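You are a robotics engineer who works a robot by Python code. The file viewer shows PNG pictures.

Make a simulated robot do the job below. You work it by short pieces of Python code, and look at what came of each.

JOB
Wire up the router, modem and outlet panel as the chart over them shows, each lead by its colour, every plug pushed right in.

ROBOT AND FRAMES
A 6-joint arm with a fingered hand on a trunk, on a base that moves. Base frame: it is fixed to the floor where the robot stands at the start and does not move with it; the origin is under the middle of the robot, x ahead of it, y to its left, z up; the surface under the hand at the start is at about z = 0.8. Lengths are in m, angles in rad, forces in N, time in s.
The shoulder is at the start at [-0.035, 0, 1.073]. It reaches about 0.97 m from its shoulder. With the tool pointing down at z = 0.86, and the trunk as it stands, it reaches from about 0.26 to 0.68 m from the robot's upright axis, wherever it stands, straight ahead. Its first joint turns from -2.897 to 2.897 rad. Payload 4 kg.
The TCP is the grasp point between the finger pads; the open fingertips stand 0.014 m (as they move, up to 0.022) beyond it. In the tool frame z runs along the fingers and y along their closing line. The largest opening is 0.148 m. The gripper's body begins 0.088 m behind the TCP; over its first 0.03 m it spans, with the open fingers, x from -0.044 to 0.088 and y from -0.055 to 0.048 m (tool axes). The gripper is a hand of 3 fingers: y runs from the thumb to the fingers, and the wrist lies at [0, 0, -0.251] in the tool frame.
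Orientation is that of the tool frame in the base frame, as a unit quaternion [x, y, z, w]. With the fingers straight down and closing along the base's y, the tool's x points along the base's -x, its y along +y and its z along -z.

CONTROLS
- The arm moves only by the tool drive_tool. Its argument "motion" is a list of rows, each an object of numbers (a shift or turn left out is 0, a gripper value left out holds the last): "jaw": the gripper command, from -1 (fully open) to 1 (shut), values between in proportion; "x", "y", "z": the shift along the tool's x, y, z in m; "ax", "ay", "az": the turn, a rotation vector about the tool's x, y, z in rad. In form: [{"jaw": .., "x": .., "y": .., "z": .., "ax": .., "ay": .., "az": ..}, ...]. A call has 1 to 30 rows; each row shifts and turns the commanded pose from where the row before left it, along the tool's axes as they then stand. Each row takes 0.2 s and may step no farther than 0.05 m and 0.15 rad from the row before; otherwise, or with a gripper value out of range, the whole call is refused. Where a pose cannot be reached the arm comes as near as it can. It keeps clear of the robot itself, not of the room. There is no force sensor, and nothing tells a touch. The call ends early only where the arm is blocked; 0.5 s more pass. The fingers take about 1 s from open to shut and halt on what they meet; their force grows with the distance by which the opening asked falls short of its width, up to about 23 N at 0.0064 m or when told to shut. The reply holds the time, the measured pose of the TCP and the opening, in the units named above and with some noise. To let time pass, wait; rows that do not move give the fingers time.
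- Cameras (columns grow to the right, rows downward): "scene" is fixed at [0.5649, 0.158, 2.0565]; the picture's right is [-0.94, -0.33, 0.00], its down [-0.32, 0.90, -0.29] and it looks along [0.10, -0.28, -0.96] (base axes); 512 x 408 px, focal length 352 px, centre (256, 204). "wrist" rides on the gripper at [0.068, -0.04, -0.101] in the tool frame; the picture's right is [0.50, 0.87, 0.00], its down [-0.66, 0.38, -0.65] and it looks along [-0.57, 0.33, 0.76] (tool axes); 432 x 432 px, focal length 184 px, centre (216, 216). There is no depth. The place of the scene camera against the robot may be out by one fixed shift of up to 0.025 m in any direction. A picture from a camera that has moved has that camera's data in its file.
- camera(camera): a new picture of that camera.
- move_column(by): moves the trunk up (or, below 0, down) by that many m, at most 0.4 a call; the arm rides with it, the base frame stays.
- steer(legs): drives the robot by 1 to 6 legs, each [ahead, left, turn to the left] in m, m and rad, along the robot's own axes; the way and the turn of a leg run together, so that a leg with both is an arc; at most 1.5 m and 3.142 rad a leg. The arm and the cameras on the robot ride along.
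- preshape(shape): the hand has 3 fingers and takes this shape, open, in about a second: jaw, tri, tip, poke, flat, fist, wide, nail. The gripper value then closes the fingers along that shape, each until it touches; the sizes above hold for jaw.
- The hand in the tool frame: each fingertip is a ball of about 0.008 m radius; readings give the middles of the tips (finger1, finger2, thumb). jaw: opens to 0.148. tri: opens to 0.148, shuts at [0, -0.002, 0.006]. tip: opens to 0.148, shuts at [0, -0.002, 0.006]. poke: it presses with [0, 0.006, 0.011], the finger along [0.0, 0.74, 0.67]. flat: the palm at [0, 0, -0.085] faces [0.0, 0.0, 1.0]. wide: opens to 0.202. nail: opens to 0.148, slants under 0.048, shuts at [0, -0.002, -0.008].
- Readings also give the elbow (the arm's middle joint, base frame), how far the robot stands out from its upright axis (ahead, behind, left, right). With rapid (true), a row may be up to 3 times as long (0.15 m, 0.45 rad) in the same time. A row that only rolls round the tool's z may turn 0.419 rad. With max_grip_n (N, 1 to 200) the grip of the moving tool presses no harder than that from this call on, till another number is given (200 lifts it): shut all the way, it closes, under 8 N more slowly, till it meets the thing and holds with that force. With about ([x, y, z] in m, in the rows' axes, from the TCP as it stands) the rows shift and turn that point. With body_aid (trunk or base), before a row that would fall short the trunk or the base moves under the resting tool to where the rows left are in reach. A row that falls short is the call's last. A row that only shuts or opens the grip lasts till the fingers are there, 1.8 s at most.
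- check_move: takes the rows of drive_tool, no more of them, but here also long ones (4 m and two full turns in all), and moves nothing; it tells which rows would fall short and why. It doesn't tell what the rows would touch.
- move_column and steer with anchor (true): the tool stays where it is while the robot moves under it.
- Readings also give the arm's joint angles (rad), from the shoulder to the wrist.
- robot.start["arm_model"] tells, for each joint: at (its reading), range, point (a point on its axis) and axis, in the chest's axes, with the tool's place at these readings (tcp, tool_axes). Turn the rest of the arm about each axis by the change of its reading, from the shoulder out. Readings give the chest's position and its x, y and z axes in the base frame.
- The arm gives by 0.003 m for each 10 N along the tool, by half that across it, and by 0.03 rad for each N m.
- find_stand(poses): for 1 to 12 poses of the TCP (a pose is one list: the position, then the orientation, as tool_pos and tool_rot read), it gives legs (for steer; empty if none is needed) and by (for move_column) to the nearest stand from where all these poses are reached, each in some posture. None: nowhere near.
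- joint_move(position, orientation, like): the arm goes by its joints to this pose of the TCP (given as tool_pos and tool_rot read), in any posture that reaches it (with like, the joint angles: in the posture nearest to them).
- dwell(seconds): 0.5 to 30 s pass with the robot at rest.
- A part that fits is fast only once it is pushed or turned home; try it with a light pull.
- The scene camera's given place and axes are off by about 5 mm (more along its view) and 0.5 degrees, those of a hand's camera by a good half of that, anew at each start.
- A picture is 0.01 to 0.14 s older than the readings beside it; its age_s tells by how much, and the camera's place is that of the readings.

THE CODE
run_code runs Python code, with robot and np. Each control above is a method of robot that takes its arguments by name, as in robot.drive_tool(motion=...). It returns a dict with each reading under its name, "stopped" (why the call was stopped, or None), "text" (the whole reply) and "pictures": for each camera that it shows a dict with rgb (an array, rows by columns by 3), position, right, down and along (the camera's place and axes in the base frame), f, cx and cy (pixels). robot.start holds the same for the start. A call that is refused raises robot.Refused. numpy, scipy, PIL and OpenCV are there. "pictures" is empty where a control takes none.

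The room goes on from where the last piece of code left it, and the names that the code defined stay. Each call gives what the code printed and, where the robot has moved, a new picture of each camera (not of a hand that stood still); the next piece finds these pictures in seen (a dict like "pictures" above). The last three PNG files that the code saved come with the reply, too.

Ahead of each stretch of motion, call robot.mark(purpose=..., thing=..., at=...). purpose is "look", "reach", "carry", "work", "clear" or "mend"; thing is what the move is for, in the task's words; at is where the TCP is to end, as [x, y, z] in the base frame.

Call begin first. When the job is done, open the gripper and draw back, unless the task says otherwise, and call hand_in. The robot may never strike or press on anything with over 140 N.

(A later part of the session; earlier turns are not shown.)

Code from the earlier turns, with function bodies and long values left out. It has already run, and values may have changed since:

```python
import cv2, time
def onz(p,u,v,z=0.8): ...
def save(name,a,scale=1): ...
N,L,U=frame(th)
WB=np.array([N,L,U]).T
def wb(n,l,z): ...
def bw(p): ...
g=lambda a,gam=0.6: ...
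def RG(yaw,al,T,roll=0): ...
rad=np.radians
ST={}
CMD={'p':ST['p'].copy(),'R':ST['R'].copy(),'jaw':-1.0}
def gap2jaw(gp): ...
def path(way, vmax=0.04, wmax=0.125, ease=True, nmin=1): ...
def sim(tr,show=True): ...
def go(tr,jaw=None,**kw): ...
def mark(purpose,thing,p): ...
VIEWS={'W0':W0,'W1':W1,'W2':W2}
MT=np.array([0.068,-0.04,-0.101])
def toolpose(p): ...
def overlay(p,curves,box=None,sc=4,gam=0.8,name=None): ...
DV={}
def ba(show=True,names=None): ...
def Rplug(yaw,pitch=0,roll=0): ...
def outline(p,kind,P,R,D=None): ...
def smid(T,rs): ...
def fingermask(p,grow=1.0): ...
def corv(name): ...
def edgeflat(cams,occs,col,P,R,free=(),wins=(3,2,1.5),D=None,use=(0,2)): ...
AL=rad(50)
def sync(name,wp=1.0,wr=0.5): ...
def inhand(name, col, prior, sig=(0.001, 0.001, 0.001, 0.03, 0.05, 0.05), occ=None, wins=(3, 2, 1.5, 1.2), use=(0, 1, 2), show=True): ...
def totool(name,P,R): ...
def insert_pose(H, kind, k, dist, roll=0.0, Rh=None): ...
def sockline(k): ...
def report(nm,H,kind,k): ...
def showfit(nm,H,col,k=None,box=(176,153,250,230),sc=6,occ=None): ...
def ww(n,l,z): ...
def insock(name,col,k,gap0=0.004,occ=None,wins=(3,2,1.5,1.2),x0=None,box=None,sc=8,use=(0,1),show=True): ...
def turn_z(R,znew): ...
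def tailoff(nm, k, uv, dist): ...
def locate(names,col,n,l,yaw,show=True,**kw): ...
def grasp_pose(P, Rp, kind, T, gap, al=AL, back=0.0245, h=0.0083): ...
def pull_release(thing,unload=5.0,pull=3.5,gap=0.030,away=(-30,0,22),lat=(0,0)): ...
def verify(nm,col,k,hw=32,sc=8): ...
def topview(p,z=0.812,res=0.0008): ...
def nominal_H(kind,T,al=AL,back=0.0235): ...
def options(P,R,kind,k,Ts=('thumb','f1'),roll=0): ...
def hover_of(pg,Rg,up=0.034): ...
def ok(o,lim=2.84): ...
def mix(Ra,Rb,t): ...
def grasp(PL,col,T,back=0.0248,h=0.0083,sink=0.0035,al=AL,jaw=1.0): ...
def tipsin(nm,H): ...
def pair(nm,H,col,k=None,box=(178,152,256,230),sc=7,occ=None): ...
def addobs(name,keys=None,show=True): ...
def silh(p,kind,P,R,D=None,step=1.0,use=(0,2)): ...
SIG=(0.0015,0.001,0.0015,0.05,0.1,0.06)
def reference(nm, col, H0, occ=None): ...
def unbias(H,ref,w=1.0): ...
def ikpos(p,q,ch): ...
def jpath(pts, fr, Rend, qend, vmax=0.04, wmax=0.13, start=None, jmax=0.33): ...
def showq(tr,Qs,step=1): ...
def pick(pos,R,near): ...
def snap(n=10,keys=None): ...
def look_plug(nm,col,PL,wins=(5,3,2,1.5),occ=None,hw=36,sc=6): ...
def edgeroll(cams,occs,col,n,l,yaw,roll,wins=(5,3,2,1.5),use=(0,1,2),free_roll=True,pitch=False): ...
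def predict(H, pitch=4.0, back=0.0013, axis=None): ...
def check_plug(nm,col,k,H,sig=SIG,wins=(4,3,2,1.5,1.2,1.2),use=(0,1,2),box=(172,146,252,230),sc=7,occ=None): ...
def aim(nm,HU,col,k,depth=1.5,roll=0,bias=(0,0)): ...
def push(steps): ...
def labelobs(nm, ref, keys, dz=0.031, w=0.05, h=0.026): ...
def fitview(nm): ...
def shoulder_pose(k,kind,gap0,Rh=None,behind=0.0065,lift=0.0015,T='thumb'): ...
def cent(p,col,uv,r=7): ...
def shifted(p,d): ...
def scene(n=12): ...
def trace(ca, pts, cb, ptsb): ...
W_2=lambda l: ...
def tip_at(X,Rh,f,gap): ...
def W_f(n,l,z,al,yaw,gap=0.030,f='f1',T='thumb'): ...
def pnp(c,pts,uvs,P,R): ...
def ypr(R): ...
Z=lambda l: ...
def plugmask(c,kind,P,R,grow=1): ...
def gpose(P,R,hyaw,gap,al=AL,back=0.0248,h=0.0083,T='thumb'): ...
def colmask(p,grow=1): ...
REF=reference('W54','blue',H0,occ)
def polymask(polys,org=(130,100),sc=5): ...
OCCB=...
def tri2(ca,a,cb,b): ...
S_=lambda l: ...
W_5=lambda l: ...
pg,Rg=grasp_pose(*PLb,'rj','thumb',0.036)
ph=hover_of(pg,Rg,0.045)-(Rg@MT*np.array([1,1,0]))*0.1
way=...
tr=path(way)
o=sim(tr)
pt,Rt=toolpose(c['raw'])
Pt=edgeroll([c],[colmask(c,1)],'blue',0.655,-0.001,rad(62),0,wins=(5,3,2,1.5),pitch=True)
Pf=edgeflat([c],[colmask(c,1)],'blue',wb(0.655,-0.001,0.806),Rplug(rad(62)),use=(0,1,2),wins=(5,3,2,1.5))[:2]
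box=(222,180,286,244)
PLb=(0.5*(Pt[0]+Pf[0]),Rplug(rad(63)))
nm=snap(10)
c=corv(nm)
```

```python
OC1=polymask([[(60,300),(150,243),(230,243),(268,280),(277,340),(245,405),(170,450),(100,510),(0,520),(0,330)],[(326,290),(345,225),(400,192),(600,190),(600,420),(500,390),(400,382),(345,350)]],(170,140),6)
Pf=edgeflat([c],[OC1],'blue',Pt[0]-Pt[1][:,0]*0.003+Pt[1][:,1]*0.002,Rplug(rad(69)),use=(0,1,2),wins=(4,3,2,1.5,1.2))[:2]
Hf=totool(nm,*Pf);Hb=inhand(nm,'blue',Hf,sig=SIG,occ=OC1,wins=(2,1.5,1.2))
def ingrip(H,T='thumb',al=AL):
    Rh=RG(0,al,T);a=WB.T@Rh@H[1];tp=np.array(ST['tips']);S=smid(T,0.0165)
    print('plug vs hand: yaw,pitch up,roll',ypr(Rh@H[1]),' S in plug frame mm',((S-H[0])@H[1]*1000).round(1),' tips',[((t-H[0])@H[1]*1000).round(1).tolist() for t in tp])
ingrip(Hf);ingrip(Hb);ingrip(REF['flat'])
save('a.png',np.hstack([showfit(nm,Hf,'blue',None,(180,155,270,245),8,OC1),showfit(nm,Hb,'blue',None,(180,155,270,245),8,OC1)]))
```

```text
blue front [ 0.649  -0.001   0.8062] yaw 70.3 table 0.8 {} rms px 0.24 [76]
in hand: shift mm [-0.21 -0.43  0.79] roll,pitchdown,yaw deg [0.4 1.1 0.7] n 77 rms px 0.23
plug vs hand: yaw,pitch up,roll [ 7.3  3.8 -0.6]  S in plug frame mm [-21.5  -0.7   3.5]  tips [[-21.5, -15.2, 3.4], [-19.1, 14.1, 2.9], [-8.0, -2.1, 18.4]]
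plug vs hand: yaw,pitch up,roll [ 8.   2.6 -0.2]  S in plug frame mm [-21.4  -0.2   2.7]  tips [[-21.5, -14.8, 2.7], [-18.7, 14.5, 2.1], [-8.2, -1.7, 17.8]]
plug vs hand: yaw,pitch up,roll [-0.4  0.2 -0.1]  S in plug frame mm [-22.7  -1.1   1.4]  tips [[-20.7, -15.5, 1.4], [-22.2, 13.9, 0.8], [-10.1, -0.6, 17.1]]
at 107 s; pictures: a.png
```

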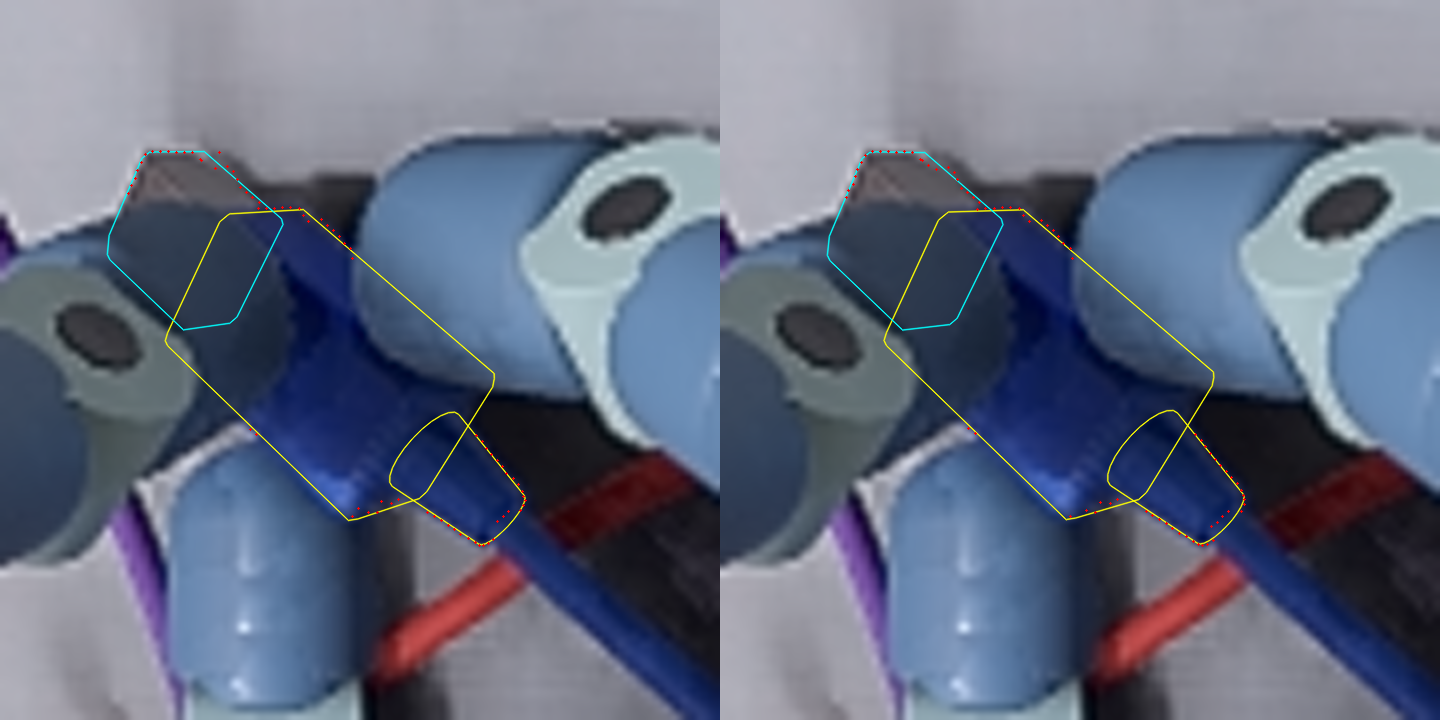

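```python
sync(nm,1.0,0.5)
pg,Rg=gpose(Pf[0],Pf[1],70.5,0.026,al=rad(50),back=0.0252,h=0.0083)
tr=[(CMD['p']+U*0.002,CMD['R']),(pg,Rg),(pg-U*0.0024,Rg),(pg-U*0.0024,Rg)]
if ok(sim(tr)):
    mark("mend","grip on the blue lead's second plug",pg)
    go(tr,jaw=[gap2jaw(0.026),None,1.0,1.0]);print(ST['tips'])
    nm=snap(10);print(nm)
    c=corv(nm)
    save('a.png',np.hstack([overlay(c,[],(170,140,290,260),6,gam=0.7),overlay(c,outline(c,'rj',*Pf),(170,140,290,260),6,gam=0.7)]))
```

```text
sync mm [-1.3118 -1.7958  0.1578] deg [ 0.22 -0.   -0.01]
[[ 0.45  0.79  1.61 -1.98 -1.   -2.42  0.    0.64 -0.02  0.82  0.56 -0.18  1.  ]
 [ 0.47  0.86  1.5  -2.05 -1.14 -2.46  0.    0.64 -0.02  0.82  0.58 -0.2   0.98]
 [ 0.47  0.87  1.49 -2.05 -1.14 -2.46  0.    0.64 -0.02  0.82  0.58 -0.2   0.98]
 [ 0.47  0.87  1.49 -2.05 -1.14 -2.46  0.    0.64 -0.02  0.82  0.58 -0.2   0.98]]
t 108.3 at [ 0.6407 -0.0215  0.8185] err mm [-0.6215  1.0546  0.8858] rot err deg [-0.12 -0.04  0.09] gap 0.0062 q [ 0.469  0.866  1.497 -2.051 -1.14  -2.454]
[[ 0.0153  0.0067  0.0062]
 [-0.0156  0.0074  0.0058]
 [-0.0001 -0.0061  0.0059]]
W61 sockets []
W61
at 108 s; pictures: scene, wrist, a.png
```

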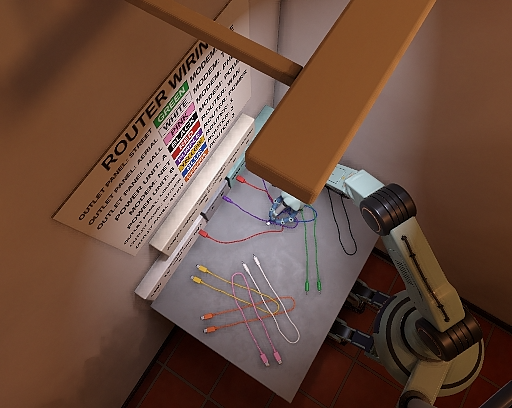

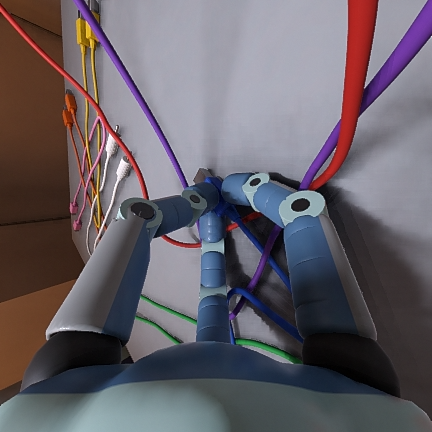

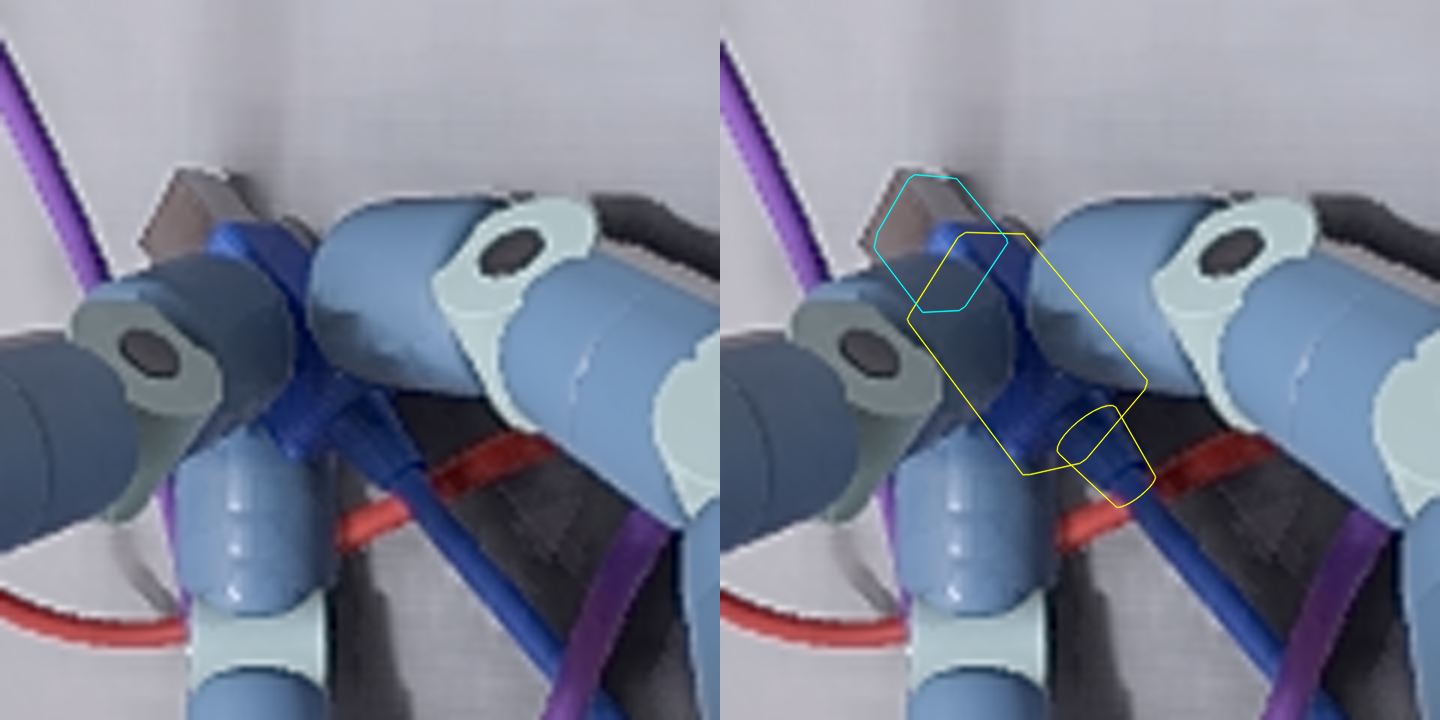

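```python
OC1=polymask([[(70,320),(130,268),(215,250),(265,275),(295,330),(290,380),(250,425),(170,460),(100,520),(0,540),(0,340)],[(308,290),(325,230),(390,198),(600,195),(600,420),(490,395),(390,392),(330,355)]],(170,140),6)
Pf=edgeflat([c],[OC1],'blue',Pf[0]+Pf[1][:,0]*0.002,Rplug(rad(72)),use=(0,1,2),wins=(4,3,2,1.5,1.2))[:2]
REF=reference(nm,'blue',totool(nm,*Pf),OC1)
ingrip(REF['flat']);ingrip(REF['free'])
save('a.png',np.hstack([showfit(nm,REF['flat'],'blue',None,(180,155,270,245),8,OC1),showfit(nm,REF['free'],'blue',None,(180,155,270,245),8,OC1)]))
H=predict(REF['flat'],pitch=4.0)
pi_,Ri=insert_pose(H,'rj','KITCHEN',0.016);print(bw(pi_))
R0=CMD['R'];p0=CMD['p']
way=[(p0+U*0.025,R0),(wb(0.645,-0.025,0.92),mix(R0,Ri,0.2)),(wb(0.68,-0.07,1.02),mix(R0,Ri,0.65)),(pi_+ww(-30,8,-2),Ri),(pi_,Ri)]
tr=path(way,vmax=0.04);o=sim(tr);print(ok(o))
```

```text
blue front [0.6487 0.0021 0.8062] yaw 72.4 table 0.8 {} rms px 0.25 [95]
blue front [0.6487 0.0021 0.8062] yaw 72.4 table 0.8 {} rms px 0.25 [94]
in hand: shift mm [-0.17 -0.45  0.71] roll,pitchdown,yaw deg [1.2 1.9 1. ] n 92 rms px 0.22
plug vs hand: yaw,pitch up,roll [ 1.8  0.1 -0. ]  S in plug frame mm [-25.   -1.1   2.7]  tips [[-24.2, -16.5, 3.6], [-24.0, 14.4, 3.3], [-15.7, -1.3, 13.6]]
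plug vs hand: yaw,pitch up,roll [ 2.9 -1.7  1.1]  S in plug frame mm [-24.9  -0.6   1.8]  tips [[-24.4, -15.9, 3.0], [-23.6, 15.0, 2.2], [-16.0, -0.7, 13.0]]
[ 0.7638 -0.1257  1.0778]
[[ 0.48  0.83  1.51 -2.06 -1.16 -2.43  0.    0.64 -0.02  0.84  0.58 -0.2   1.  ]
 [ 0.49  0.71  1.62 -1.99 -1.11 -2.39  0.    0.64 -0.02  0.88  0.56 -0.2   1.04]
 [ 0.49  0.6   1.71 -1.92 -1.06 -2.34  0.    0.64 -0.02  0.92  0.54 -0.19  1.08]
 [ 0.49  0.52  1.78 -1.85 -0.99 -2.29  0.    0.65 -0.03  0.94  0.52 -0.18  1.1 ]
 [ 0.5   0.45  1.83 -1.78 -0.93 -2.24  0.    0.66 -0.04  0.97  0.51 -0.17  1.12]
 [ 0.49  0.4   1.86 -1.72 -0.86 -2.18  0.    0.66 -0.05  0.99  0.5  -0.16  1.14]
 [ 0.49  0.35  1.87 -1.67 -0.78 -2.11  0.    0.67 -0.06  1.01  0.5  -0.16  1.16]
 [ 0.47  0.31  1.88 -1.62 -0.69 -2.04  0.    0.68 -0.07  1.03  0.5  -0.15  1.18]
 [ 0.45  0.28  1.87 -1.59 -0.58 -1.95  0.    0.7  -0.09  1.05  0.5  -0.14  1.2 ]
 [ 0.43  0.26  1.83 -1.59 -0.47 -1.84  0.    0.71 -0.1   1.06  0.51 -0.13  1.21]
 [ 0.39  0.27  1.78 -1.62 -0.35 -1.71  0.    0.73 -0.12  1.07  0.53 -0.12  1.22]
 [ 0.38  0.32  1.69 -1.72 -0.32 -1.58  0.    0.75 -0.12  1.08  0.55 -0.12  1.23]
 [ 0.38  0.35  1.64 -1.78 -0.32 -1.51  0.    0.76 -0.13  1.08  0.56 -0.12  1.23]]
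True
at 108 s; pictures: a.png
```

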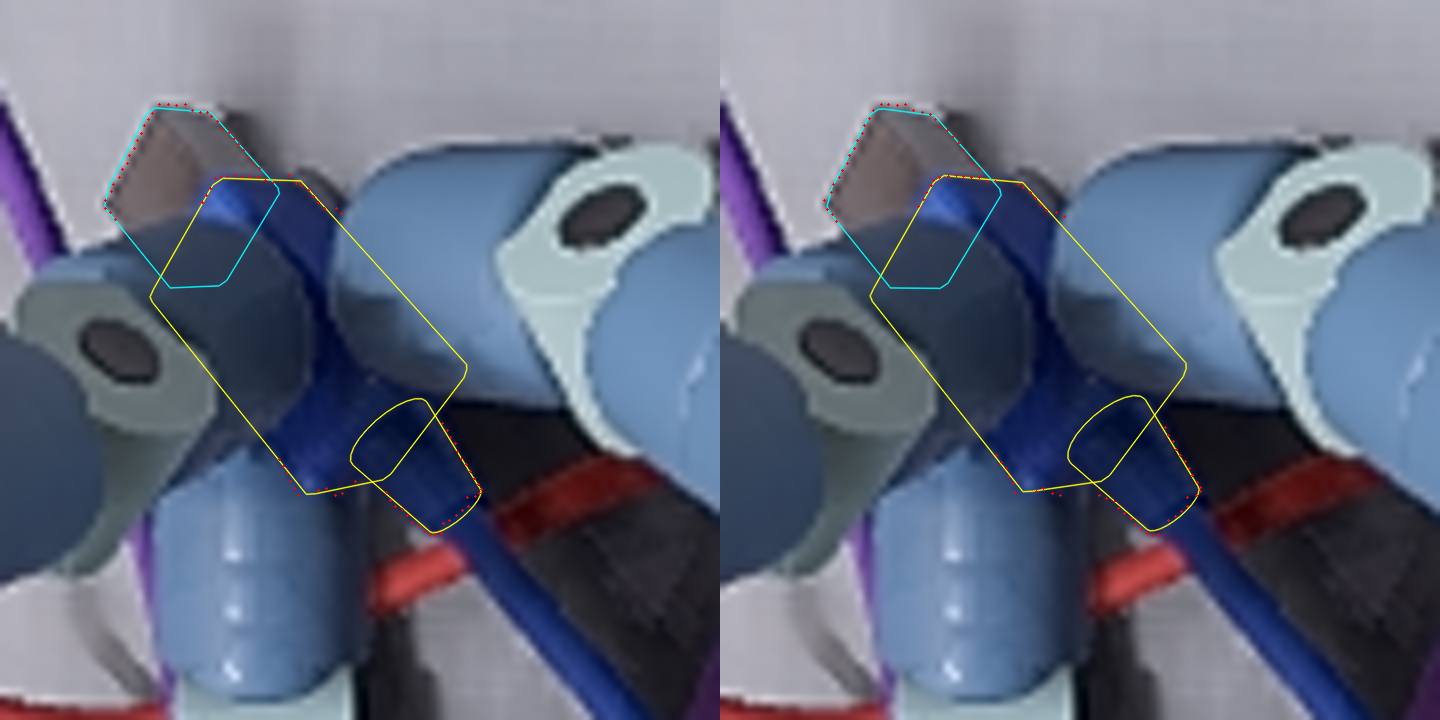

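```python
mark("carry","blue lead's second plug to outlet KITCHEN",pi_)
go(tr[:6]);print(ST['tips'])
rest=tr[6:]
nm=snap(6);print(nm)
sc=scene(8);save('b.png',overlay(sc,[],(215,155,345,255),8))
save('a.png',g(VIEWS[nm]['rgb'],0.7),2)
```

```text
t 110.2 at [ 0.6634 -0.0482  0.9899] err mm [-0.1477  1.134   1.2963] rot err deg [0.   0.45 0.3 ] gap 0.0061 q [ 0.489  0.394  1.854 -1.731 -0.857 -2.162]
[[ 0.0131  0.0058  0.0055]
 [-0.0136  0.0048  0.0056]
 [-0.0003  0.      0.0039]]
W62 sockets ['AERIAL', 'HALL', 'PHONE', 'A']
W62
at 111 s; pictures: scene, wrist, b.png, a.png
```

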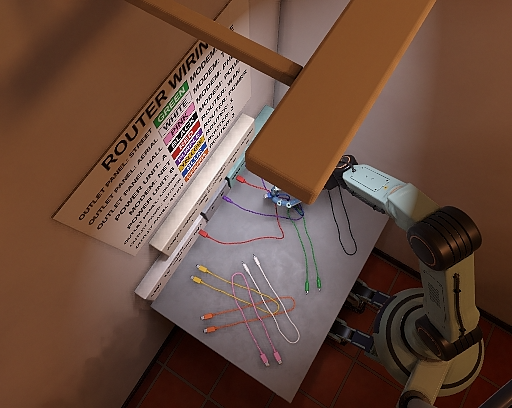

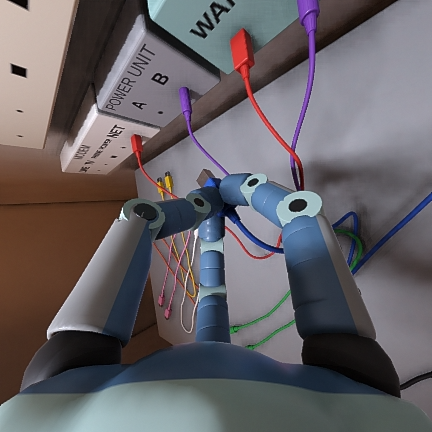

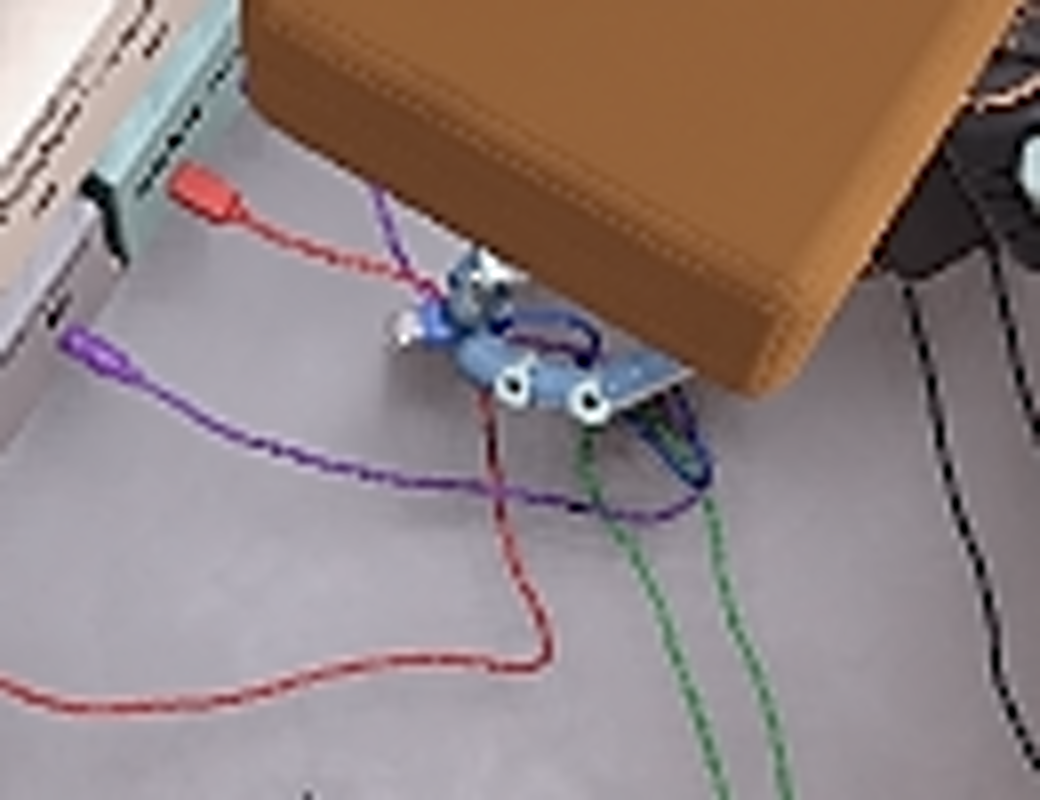

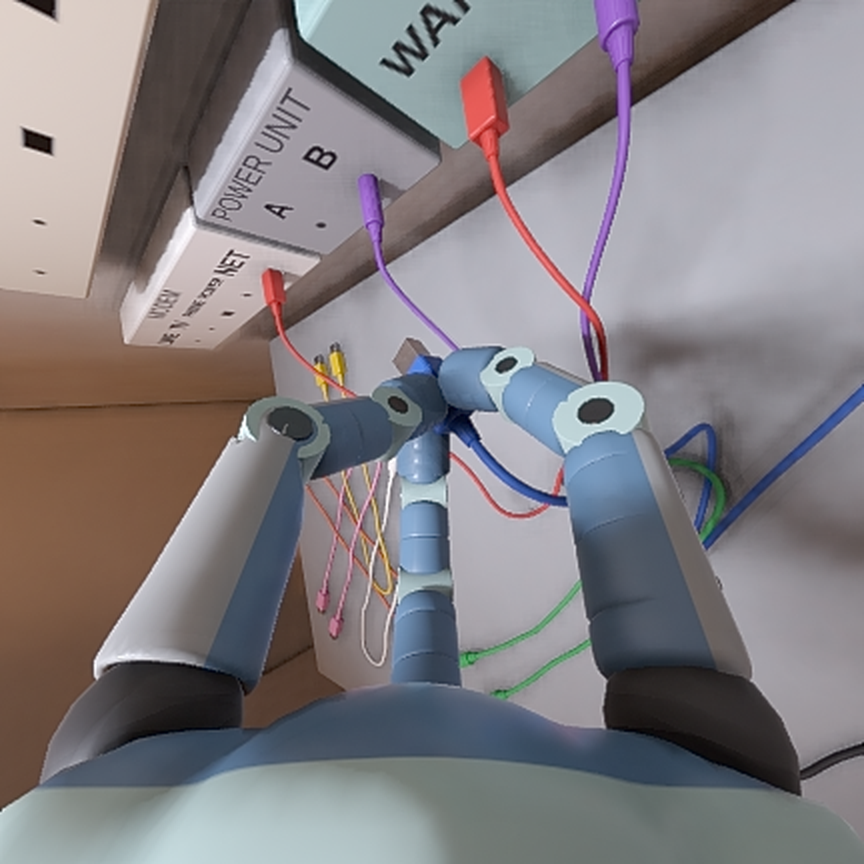

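```python
go(rest);print(ST['tips'])
nm=snap(12);print(nm)
sc=scene(8);save('c.png',overlay(sc,[],(215,155,345,305),6))
ba(show=False)
H,HU=check_plug(nm,'blue','KITCHEN',H,occ=OCCB)
ingrip(HU)
save('b.png',g(VIEWS[nm]['rgb'],0.7),2)
```

```text
t 112.5 at [ 0.7648 -0.1218  1.0781] err mm [1.0419 3.8684 0.2583] rot err deg [-0.17  0.31  0.09] gap 0.0059 q [ 0.368  0.347  1.637 -1.813 -0.316 -1.473]
[[ 0.0137  0.0043  0.0048]
 [-0.0136  0.0048  0.0056]
 [-0.0003  0.      0.0039]]
W63 sockets ['KITCHEN', '1', '3']
W63
in hand: shift mm [ 0.43 -0.33  0.19] roll,pitchdown,yaw deg [ 0.8  2.6 -0.1] n 89 rms px 0.21
W63 tip-socket mm (in,left,up) [-14.4    1.45  -2.19] yaw,pitch up,roll deg [-1.  -1.1 -0.6]
plug vs hand: yaw,pitch up,roll [ 0.8 -4.6 -0.4]  S in plug frame mm [-24.2  -1.4   3.1]  tips [[-23.0, -15.1, 6.8], [-22.2, 12.2, 6.2], [-21.0, -1.2, 11.0]]
at 113 s; pictures: scene, wrist, c.png, a.png, b.png
```

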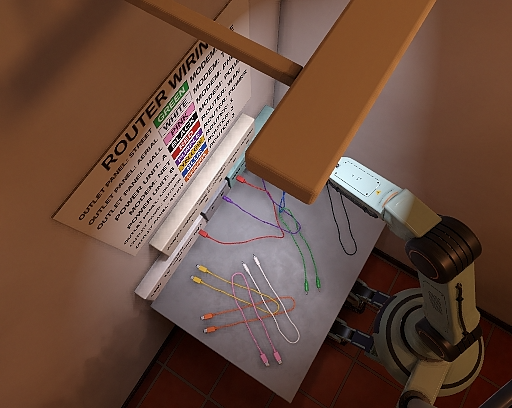

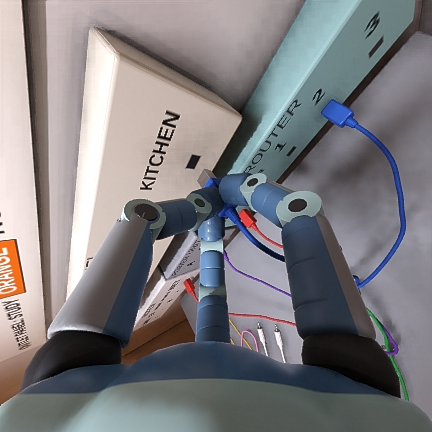

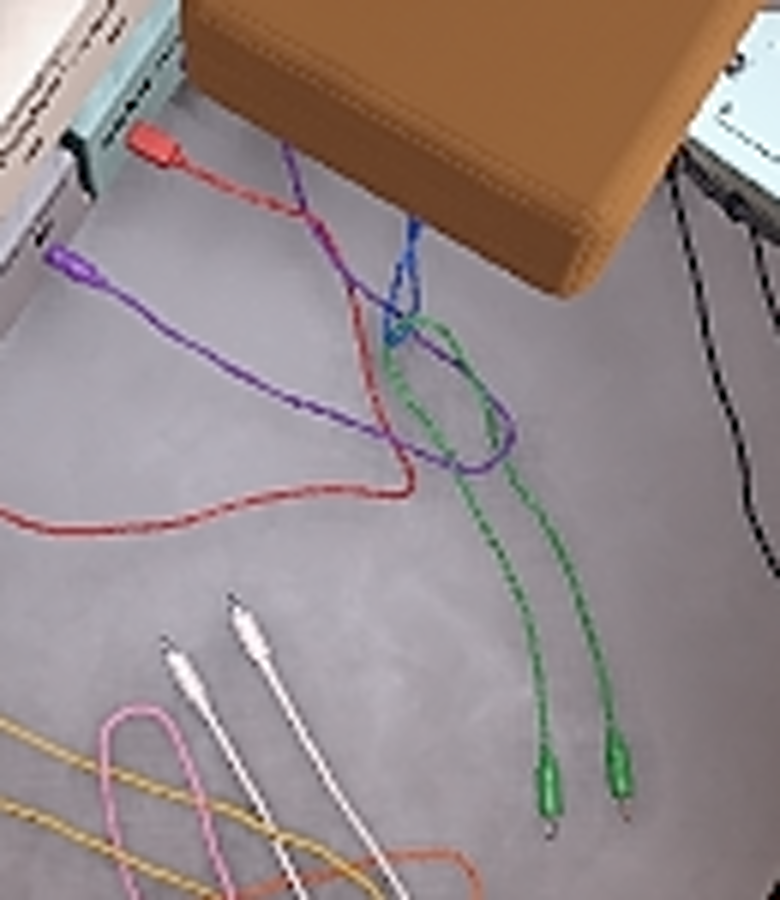

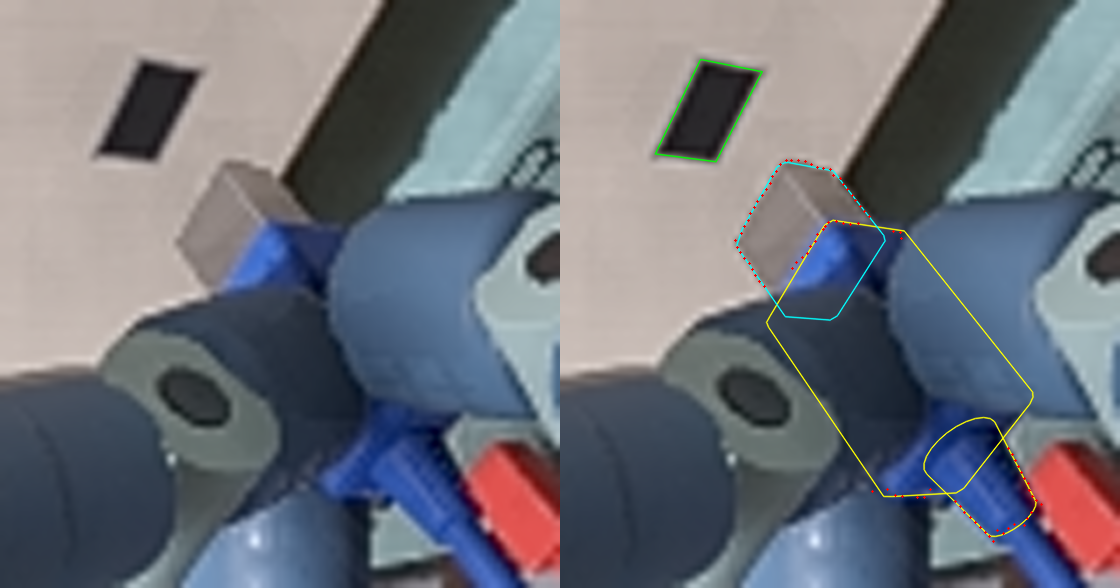

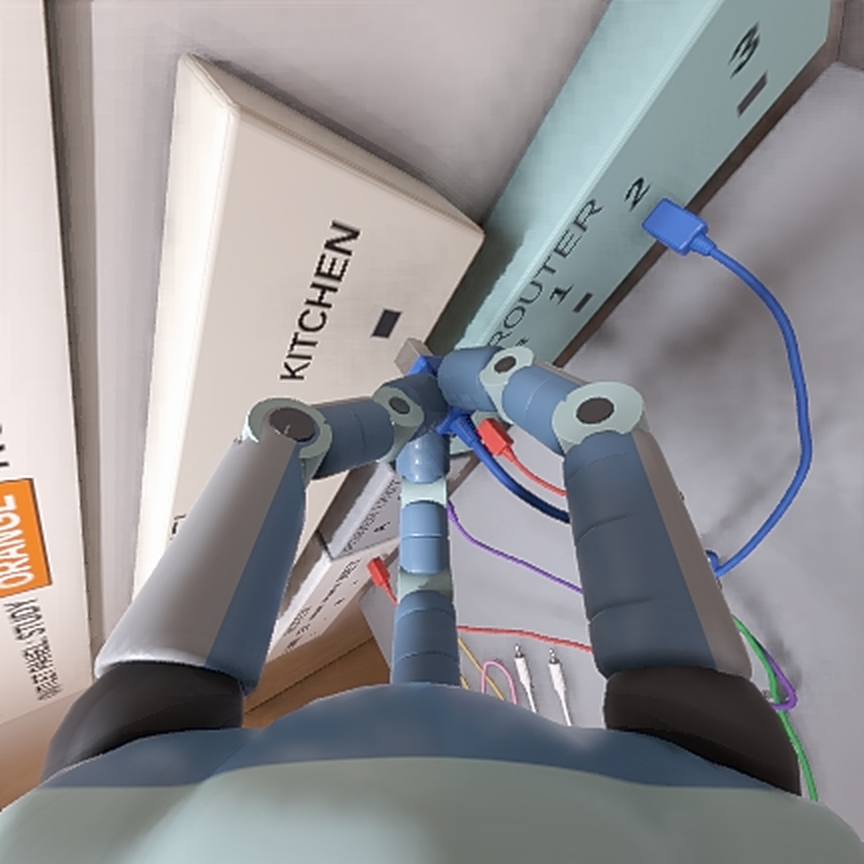

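```python
if aim(nm,HU,'blue','KITCHEN',depth=1.8,bias=(0,0.2)):
    prev=nm;nm=snap(12)
    x,P,R,im=insock(nm,'blue','KITCHEN',gap0=0.0118,occ=OCCB,wins=(2,1.5,1.2))
    c=corv(nm);pt,Rt=toolpose(c['raw']);print(bw(pt-CMD['p'])*1000);report(nm,HU,'rj','KITCHEN')
    save('a.png',np.hstack([overlay(VIEWS[prev],[],(185,160,250,235),8,gam=0.55),overlay(VIEWS[nm],[],(185,160,250,235),8,gam=0.55),cv2.resize(im,(600,600))]))
```

```text
sync mm [ 1.0287  1.9323 -0.9369] deg [-0.17  0.34  0.09]
t 113.9 at [ 0.7812 -0.124   1.0806] err mm [0.4425 1.8306 2.0438] rot err deg [-0.04  0.17 -0.19] gap 0.0059 q [ 0.37   0.384  1.578 -1.822 -0.34  -1.463]
W64 sockets ['1', '3']
W64 KITCHEN gap mm 12.01 +- 0.86 yaw,pitch up [-0.1 -1. ] [1.8 2.6] off [0.14 0.18] n 48 rms 0.21
[-0.5509  0.1978  0.6019]
W64 tip-socket mm (in,left,up) [1.19 0.23 0.63] yaw,pitch up,roll deg [ 0.  -0.3 -0. ]
at 114 s; pictures: scene, wrist, a.png
```

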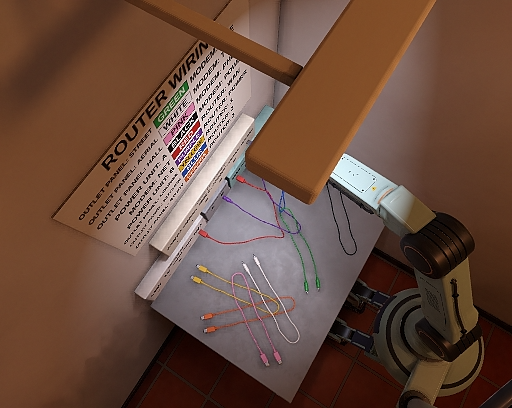

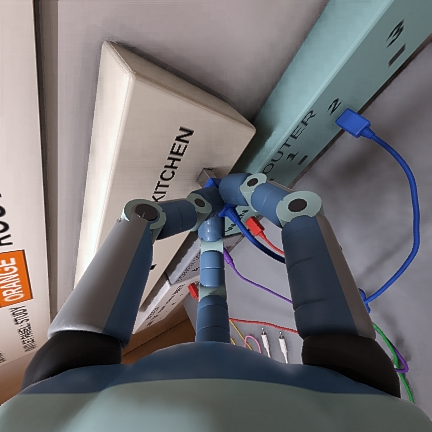

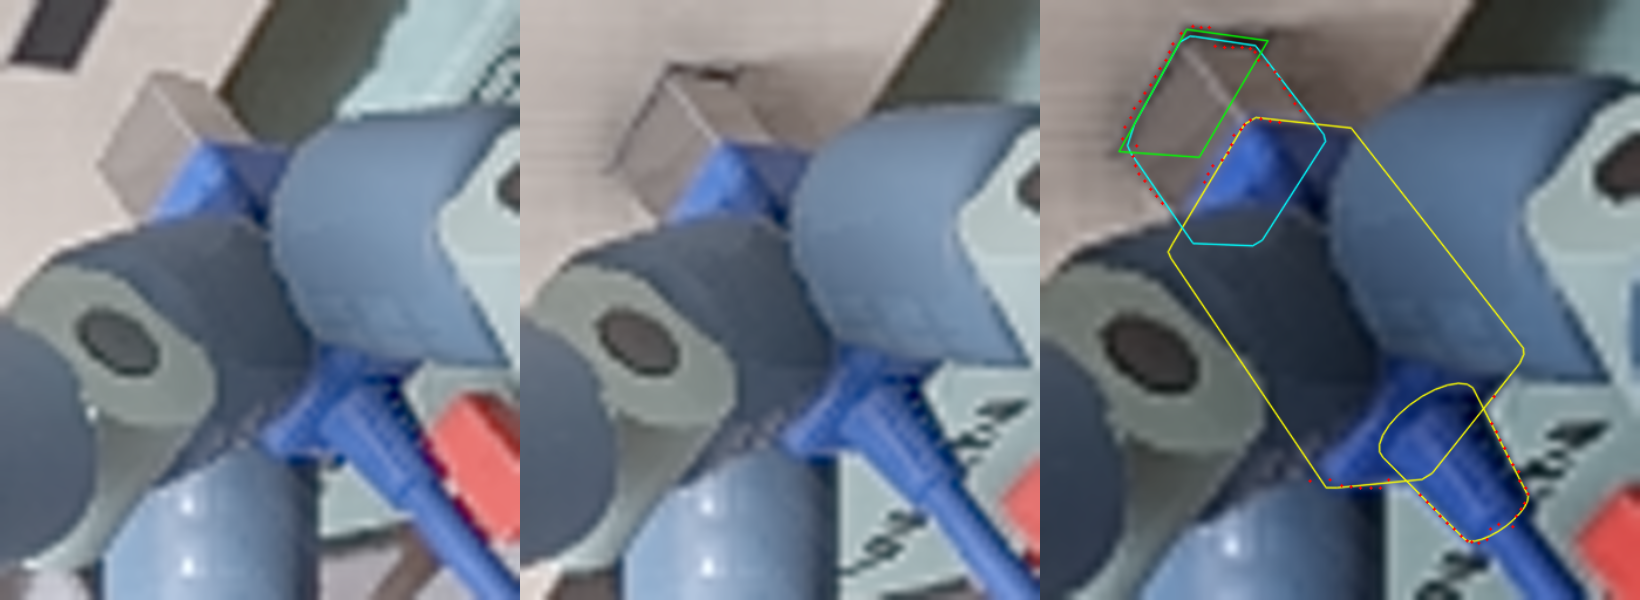

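```python
push([(4,0,0.3),(9,0,0.9),(14,0,1.4),(18,0,1.7)])
nm=snap(12)
x,P,R,im=insock(nm,'blue','KITCHEN',gap0=0.001,occ=OCCB,wins=(3,2,1.5,1.2))
save('a.png',np.hstack([overlay(VIEWS[nm],[],(180,150,250,230),8,gam=0.55),cv2.resize(im,(640,640))]))
```

```text
t 115.2 at [ 0.791  -0.1241  1.0809] err mm [-7.7832  1.563   0.6438] rot err deg [ 0.04  0.36 -0.05] gap 0.0051 q [ 0.363  0.412  1.52  -1.932 -0.346 -1.346]
W65 sockets []
W65 KITCHEN gap mm 4.83 +- 0.67 yaw,pitch up [-0.9 -2.5] [1.9 2.8] off [0.11 0.01] n 49 rms 0.23
at 115 s; pictures: scene, wrist, a.png
```

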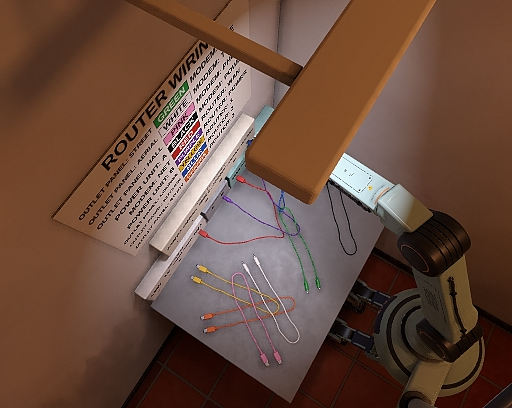

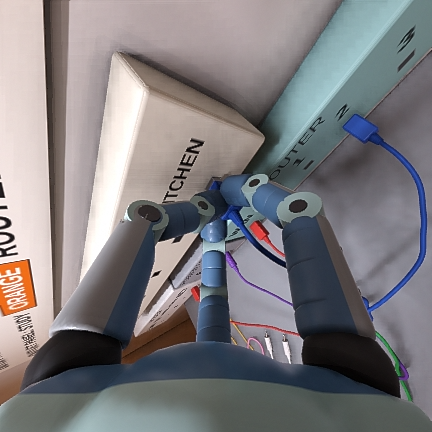

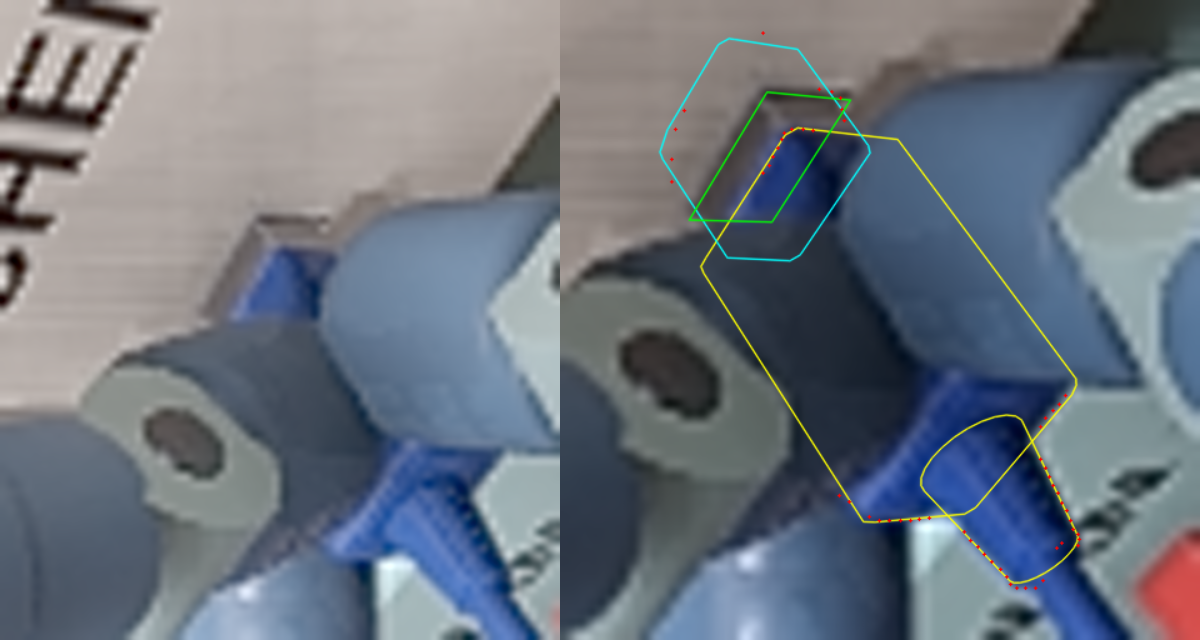

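```python
print(labelobs(nm,'W64',['1','2','3']),DV.get(nm))
x,P,R,im=insock(nm,'blue','KITCHEN',gap0=0.0048,occ=OCCB,wins=(2,1.5,1.2),use=(0,1))
report(nm,HU,'rj','KITCHEN')
c=corv(nm);pt,Rt=toolpose(c['raw']);print(bw(pt-CMD['p'])*1000,ST['tips'])
Hn=inhand(nm,'blue',totool(nm,P,R),sig=SIG,occ=OCCB,use=(0,1),wins=(2,1.5,1.2));ingrip(Hn);ingrip(H)
for k in ('W63','W64','W65'): 
    pass
save('a.png',np.hstack([overlay(VIEWS[k],[],(185,160,250,235),8,gam=0.6) for k in ('W64','W65')]+[overlay(c,outline(c,'rj',P,R)[:2]+[(sockline('KITCHEN'),(0,255,0))],(185,160,250,235),8,gam=0.6)]))
save('b.png',np.hstack([overlay(VIEWS[k],[],(110,170,200,250),8,gam=0.8) for k in ('W64','W65')]))
```

```text
label 3 poor 0.67
2 [-0.0001  0.0001  0.0001  0.0003  0.0004 -0.0001]
W65 KITCHEN gap mm 5.5 +- 0.67 yaw,pitch up [-0.9 -2.6] [1.9 2.7] off [0.09 0.02] n 46 rms 0.21
W65 tip-socket mm (in,left,up) [10.88 -0.02  3.33] yaw,pitch up,roll deg [-0.  -0.6 -0. ]
[-8.787  -0.0836  1.8005] [[ 0.0127  0.0054  0.0047]
 [-0.0132  0.0066  0.0046]
 [ 0.0003  0.0021  0.002 ]]
in hand: shift mm [ 0.07 -0.03  0.14] roll,pitchdown,yaw deg [0.2 1.5 1.4] n 46 rms px 0.2
plug vs hand: yaw,pitch up,roll [ 1.2 -8.1 -0. ]  S in plug frame mm [-21.7  -1.8   5.5]  tips [[-21.4, -14.5, 8.4], [-21.6, 11.4, 7.5], [-21.7, -2.1, 12.7]]
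plug vs hand: yaw,pitch up,roll [ 1.8 -6.5  0.9]  S in plug frame mm [-24.2  -0.8   2.3]  tips [[-23.9, -13.5, 5.4], [-23.8, 12.4, 4.2], [-24.0, -1.0, 9.5]]
at 115 s; pictures: a.png, b.png
```

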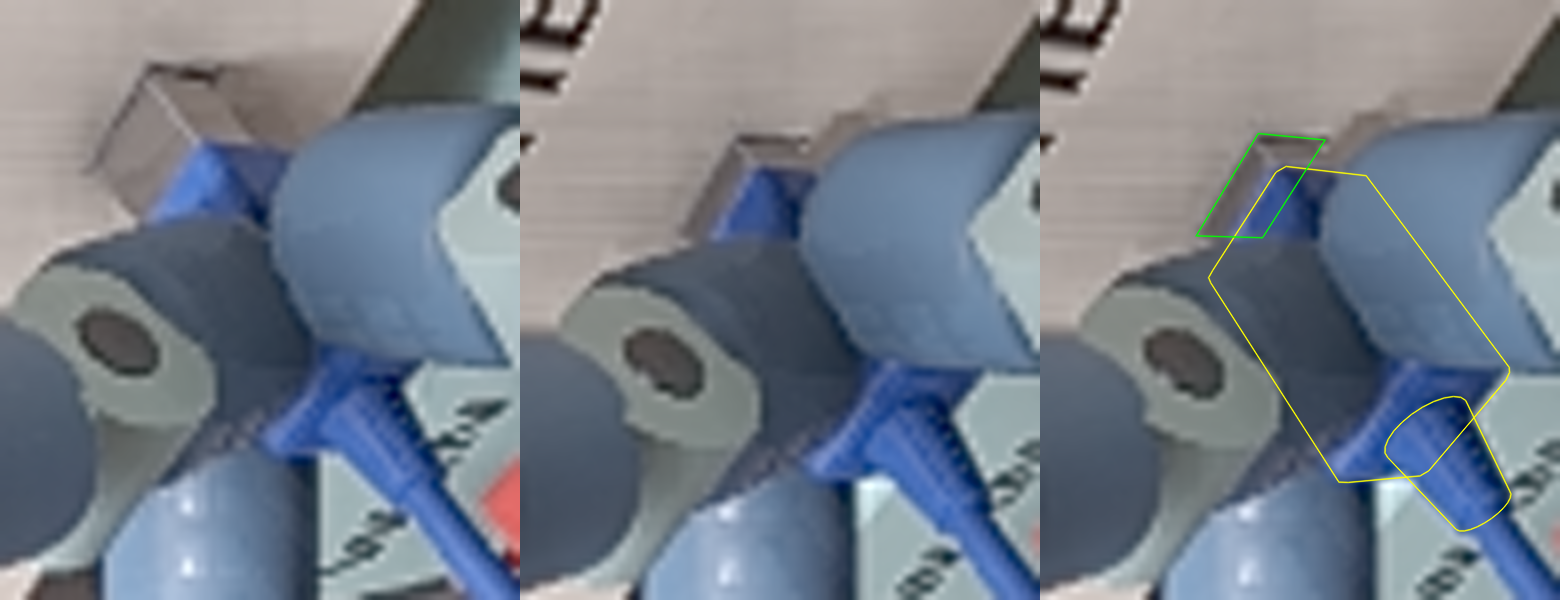

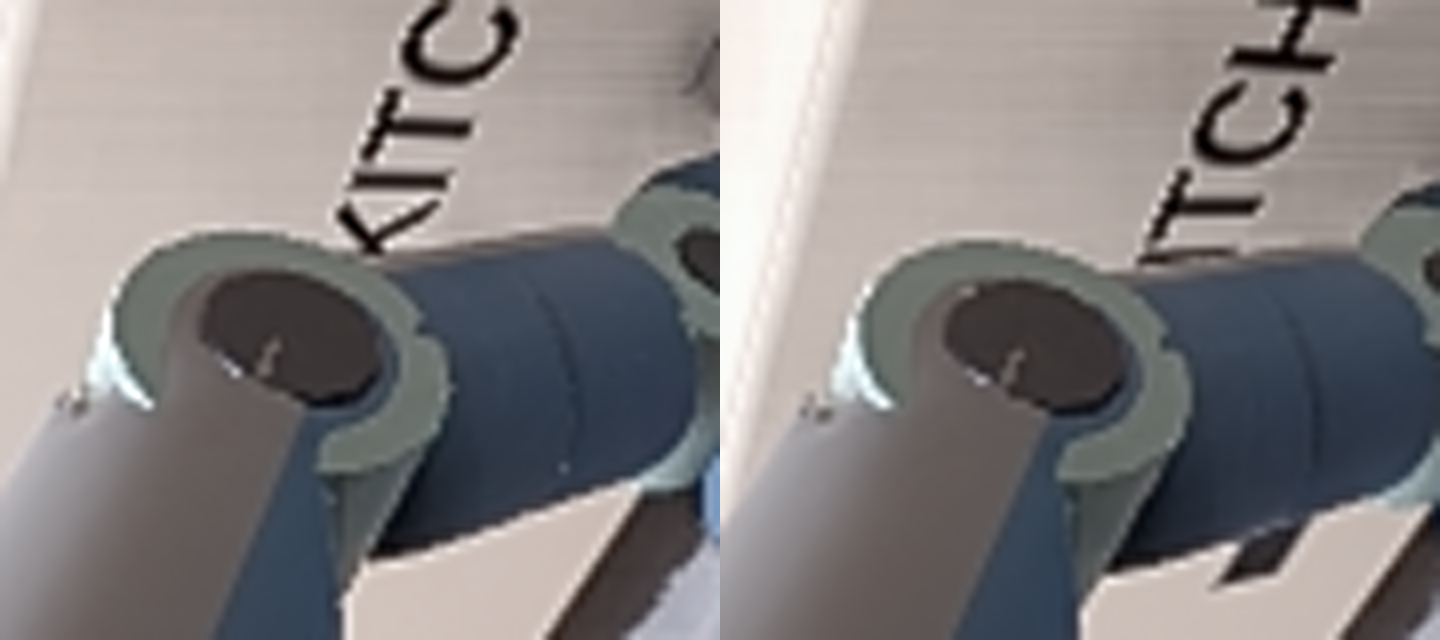

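```python
push([(-0.5,0,-1.5),(-1,0,-3.0)])
nm=snap(10);print(labelobs(nm,'W64',['1','2']))
x,P,R,im=insock(nm,'blue','KITCHEN',gap0=0.003,occ=OCCB,wins=(3,2,1.5,1.2),use=(0,1))
c=corv(nm);pt,Rt=toolpose(c['raw']);print(bw(pt-CMD['p'])*1000,ST['tips']);ingrip(totool(nm,P,R))
save('a.png',np.hstack([overlay(VIEWS[k],[],(185,160,250,235),8,gam=0.6) for k in ('W65',nm)]+[overlay(c,outline(c,'rj',P,R)[:2]+[(sockline('KITCHEN'),(0,255,0))],(185,160,250,235),8,gam=0.6)]))
```

```text
t 116.1 at [ 0.7943 -0.1244  1.0793] err mm [-3.4407  1.3108  2.0438] rot err deg [-0.03  0.35  0.09] gap 0.0059 q [ 0.361  0.421  1.513 -1.911 -0.342 -1.367]
W66 sockets ['STUDY', 'LOUNGE']
2
W66 KITCHEN gap mm 0.34 +- 0.45 yaw,pitch up [-1.1  3.1] [1.9 2.9] off [-0.12  0.02] n 52 rms 0.19
[-3.615  -0.2496  2.1136] [[ 0.0128  0.0045  0.0052]
 [-0.0132  0.0056  0.0053]
 [ 0.      0.0019  0.0018]]
plug vs hand: yaw,pitch up,roll [-0.4 -1.1 -0.5]  S in plug frame mm [-21.9  -1.9   5.4]  tips [[-19.9, -14.7, 8.6], [-20.7, 11.3, 7.8], [-21.0, -2.0, 12.8]]
at 116 s; pictures: scene, wrist, a.png
```

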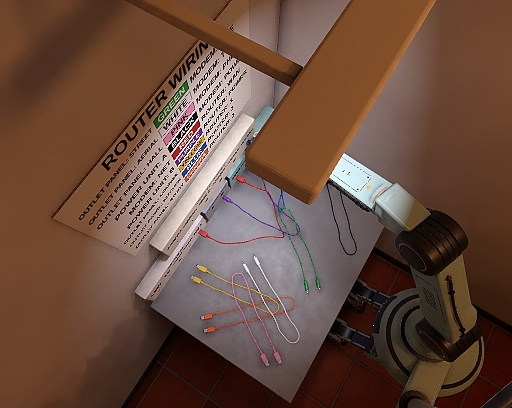

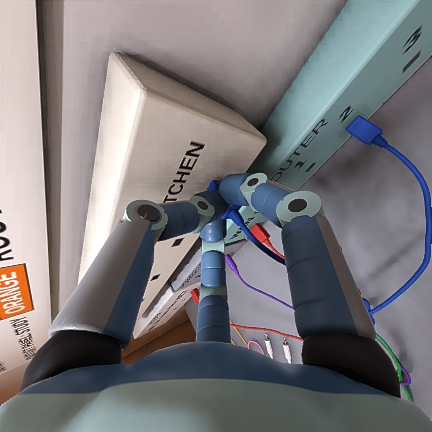

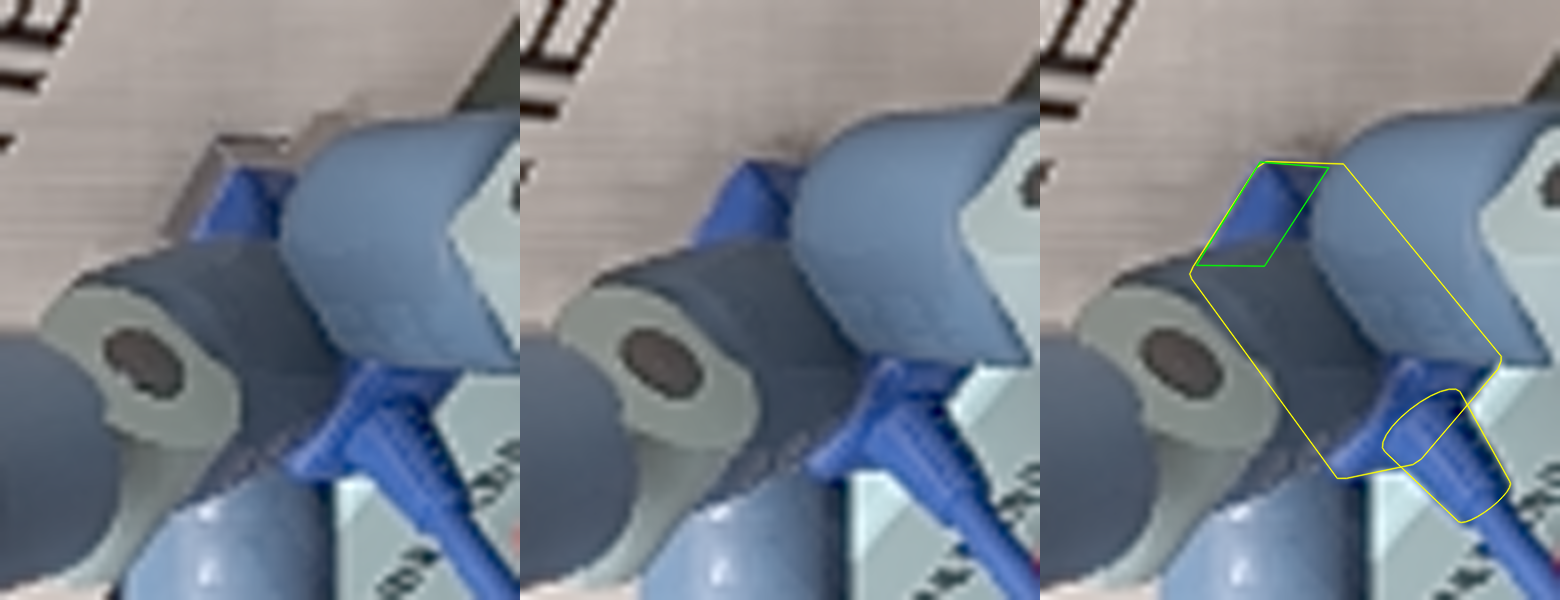

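```python
push([(1.5,0,1.0)])
pull_release("blue lead's second plug",unload=4.5,pull=3.0,gap=0.030,away=(-30,0,22),lat=(0,0.5))
nm=snap(12)
x,P,R,im=insock(nm,'blue','KITCHEN',gap0=0.0005,wins=(3,2,1.5,1.2),occ=fingermask(corv(nm),1))
save('a.png',verify(nm,'blue','KITCHEN'))
sc=scene(12);save('b.png',g(topview(sc,0.806),0.8),1)
```

```text
t 116.5 at [ 0.796  -0.1251  1.0808] err mm [-3.2329  0.5612  2.5438] rot err deg [-0.05  0.24 -0.02] gap 0.0059 q [ 0.36   0.421  1.51  -1.922 -0.34  -1.354]
t 117.3 at [ 0.7929 -0.1243  1.0788] err mm [1.1051 1.437  0.0438] rot err deg [ 0.02  0.25 -0.16] gap 0.0059 q [ 0.361  0.412  1.532 -1.876 -0.337 -1.401]
t 118.4 at [ 0.7619 -0.1253  1.1017] err mm [0.1319 0.7429 0.9438] rot err deg [-0.04  0.17 -0.19] gap 0.0304 q [ 0.389  0.318  1.621 -1.878 -0.363 -1.41 ]
W67 sockets ['HALL', 'STUDY', 'LOUNGE', '3']
W67 KITCHEN gap mm 0.07 +- 0.37 yaw,pitch up [-1.9  2.7] [1.  1.8] off [0.06 0.02] n 61 rms 0.15
at 118 s; pictures: scene, wrist, a.png, b.png
```

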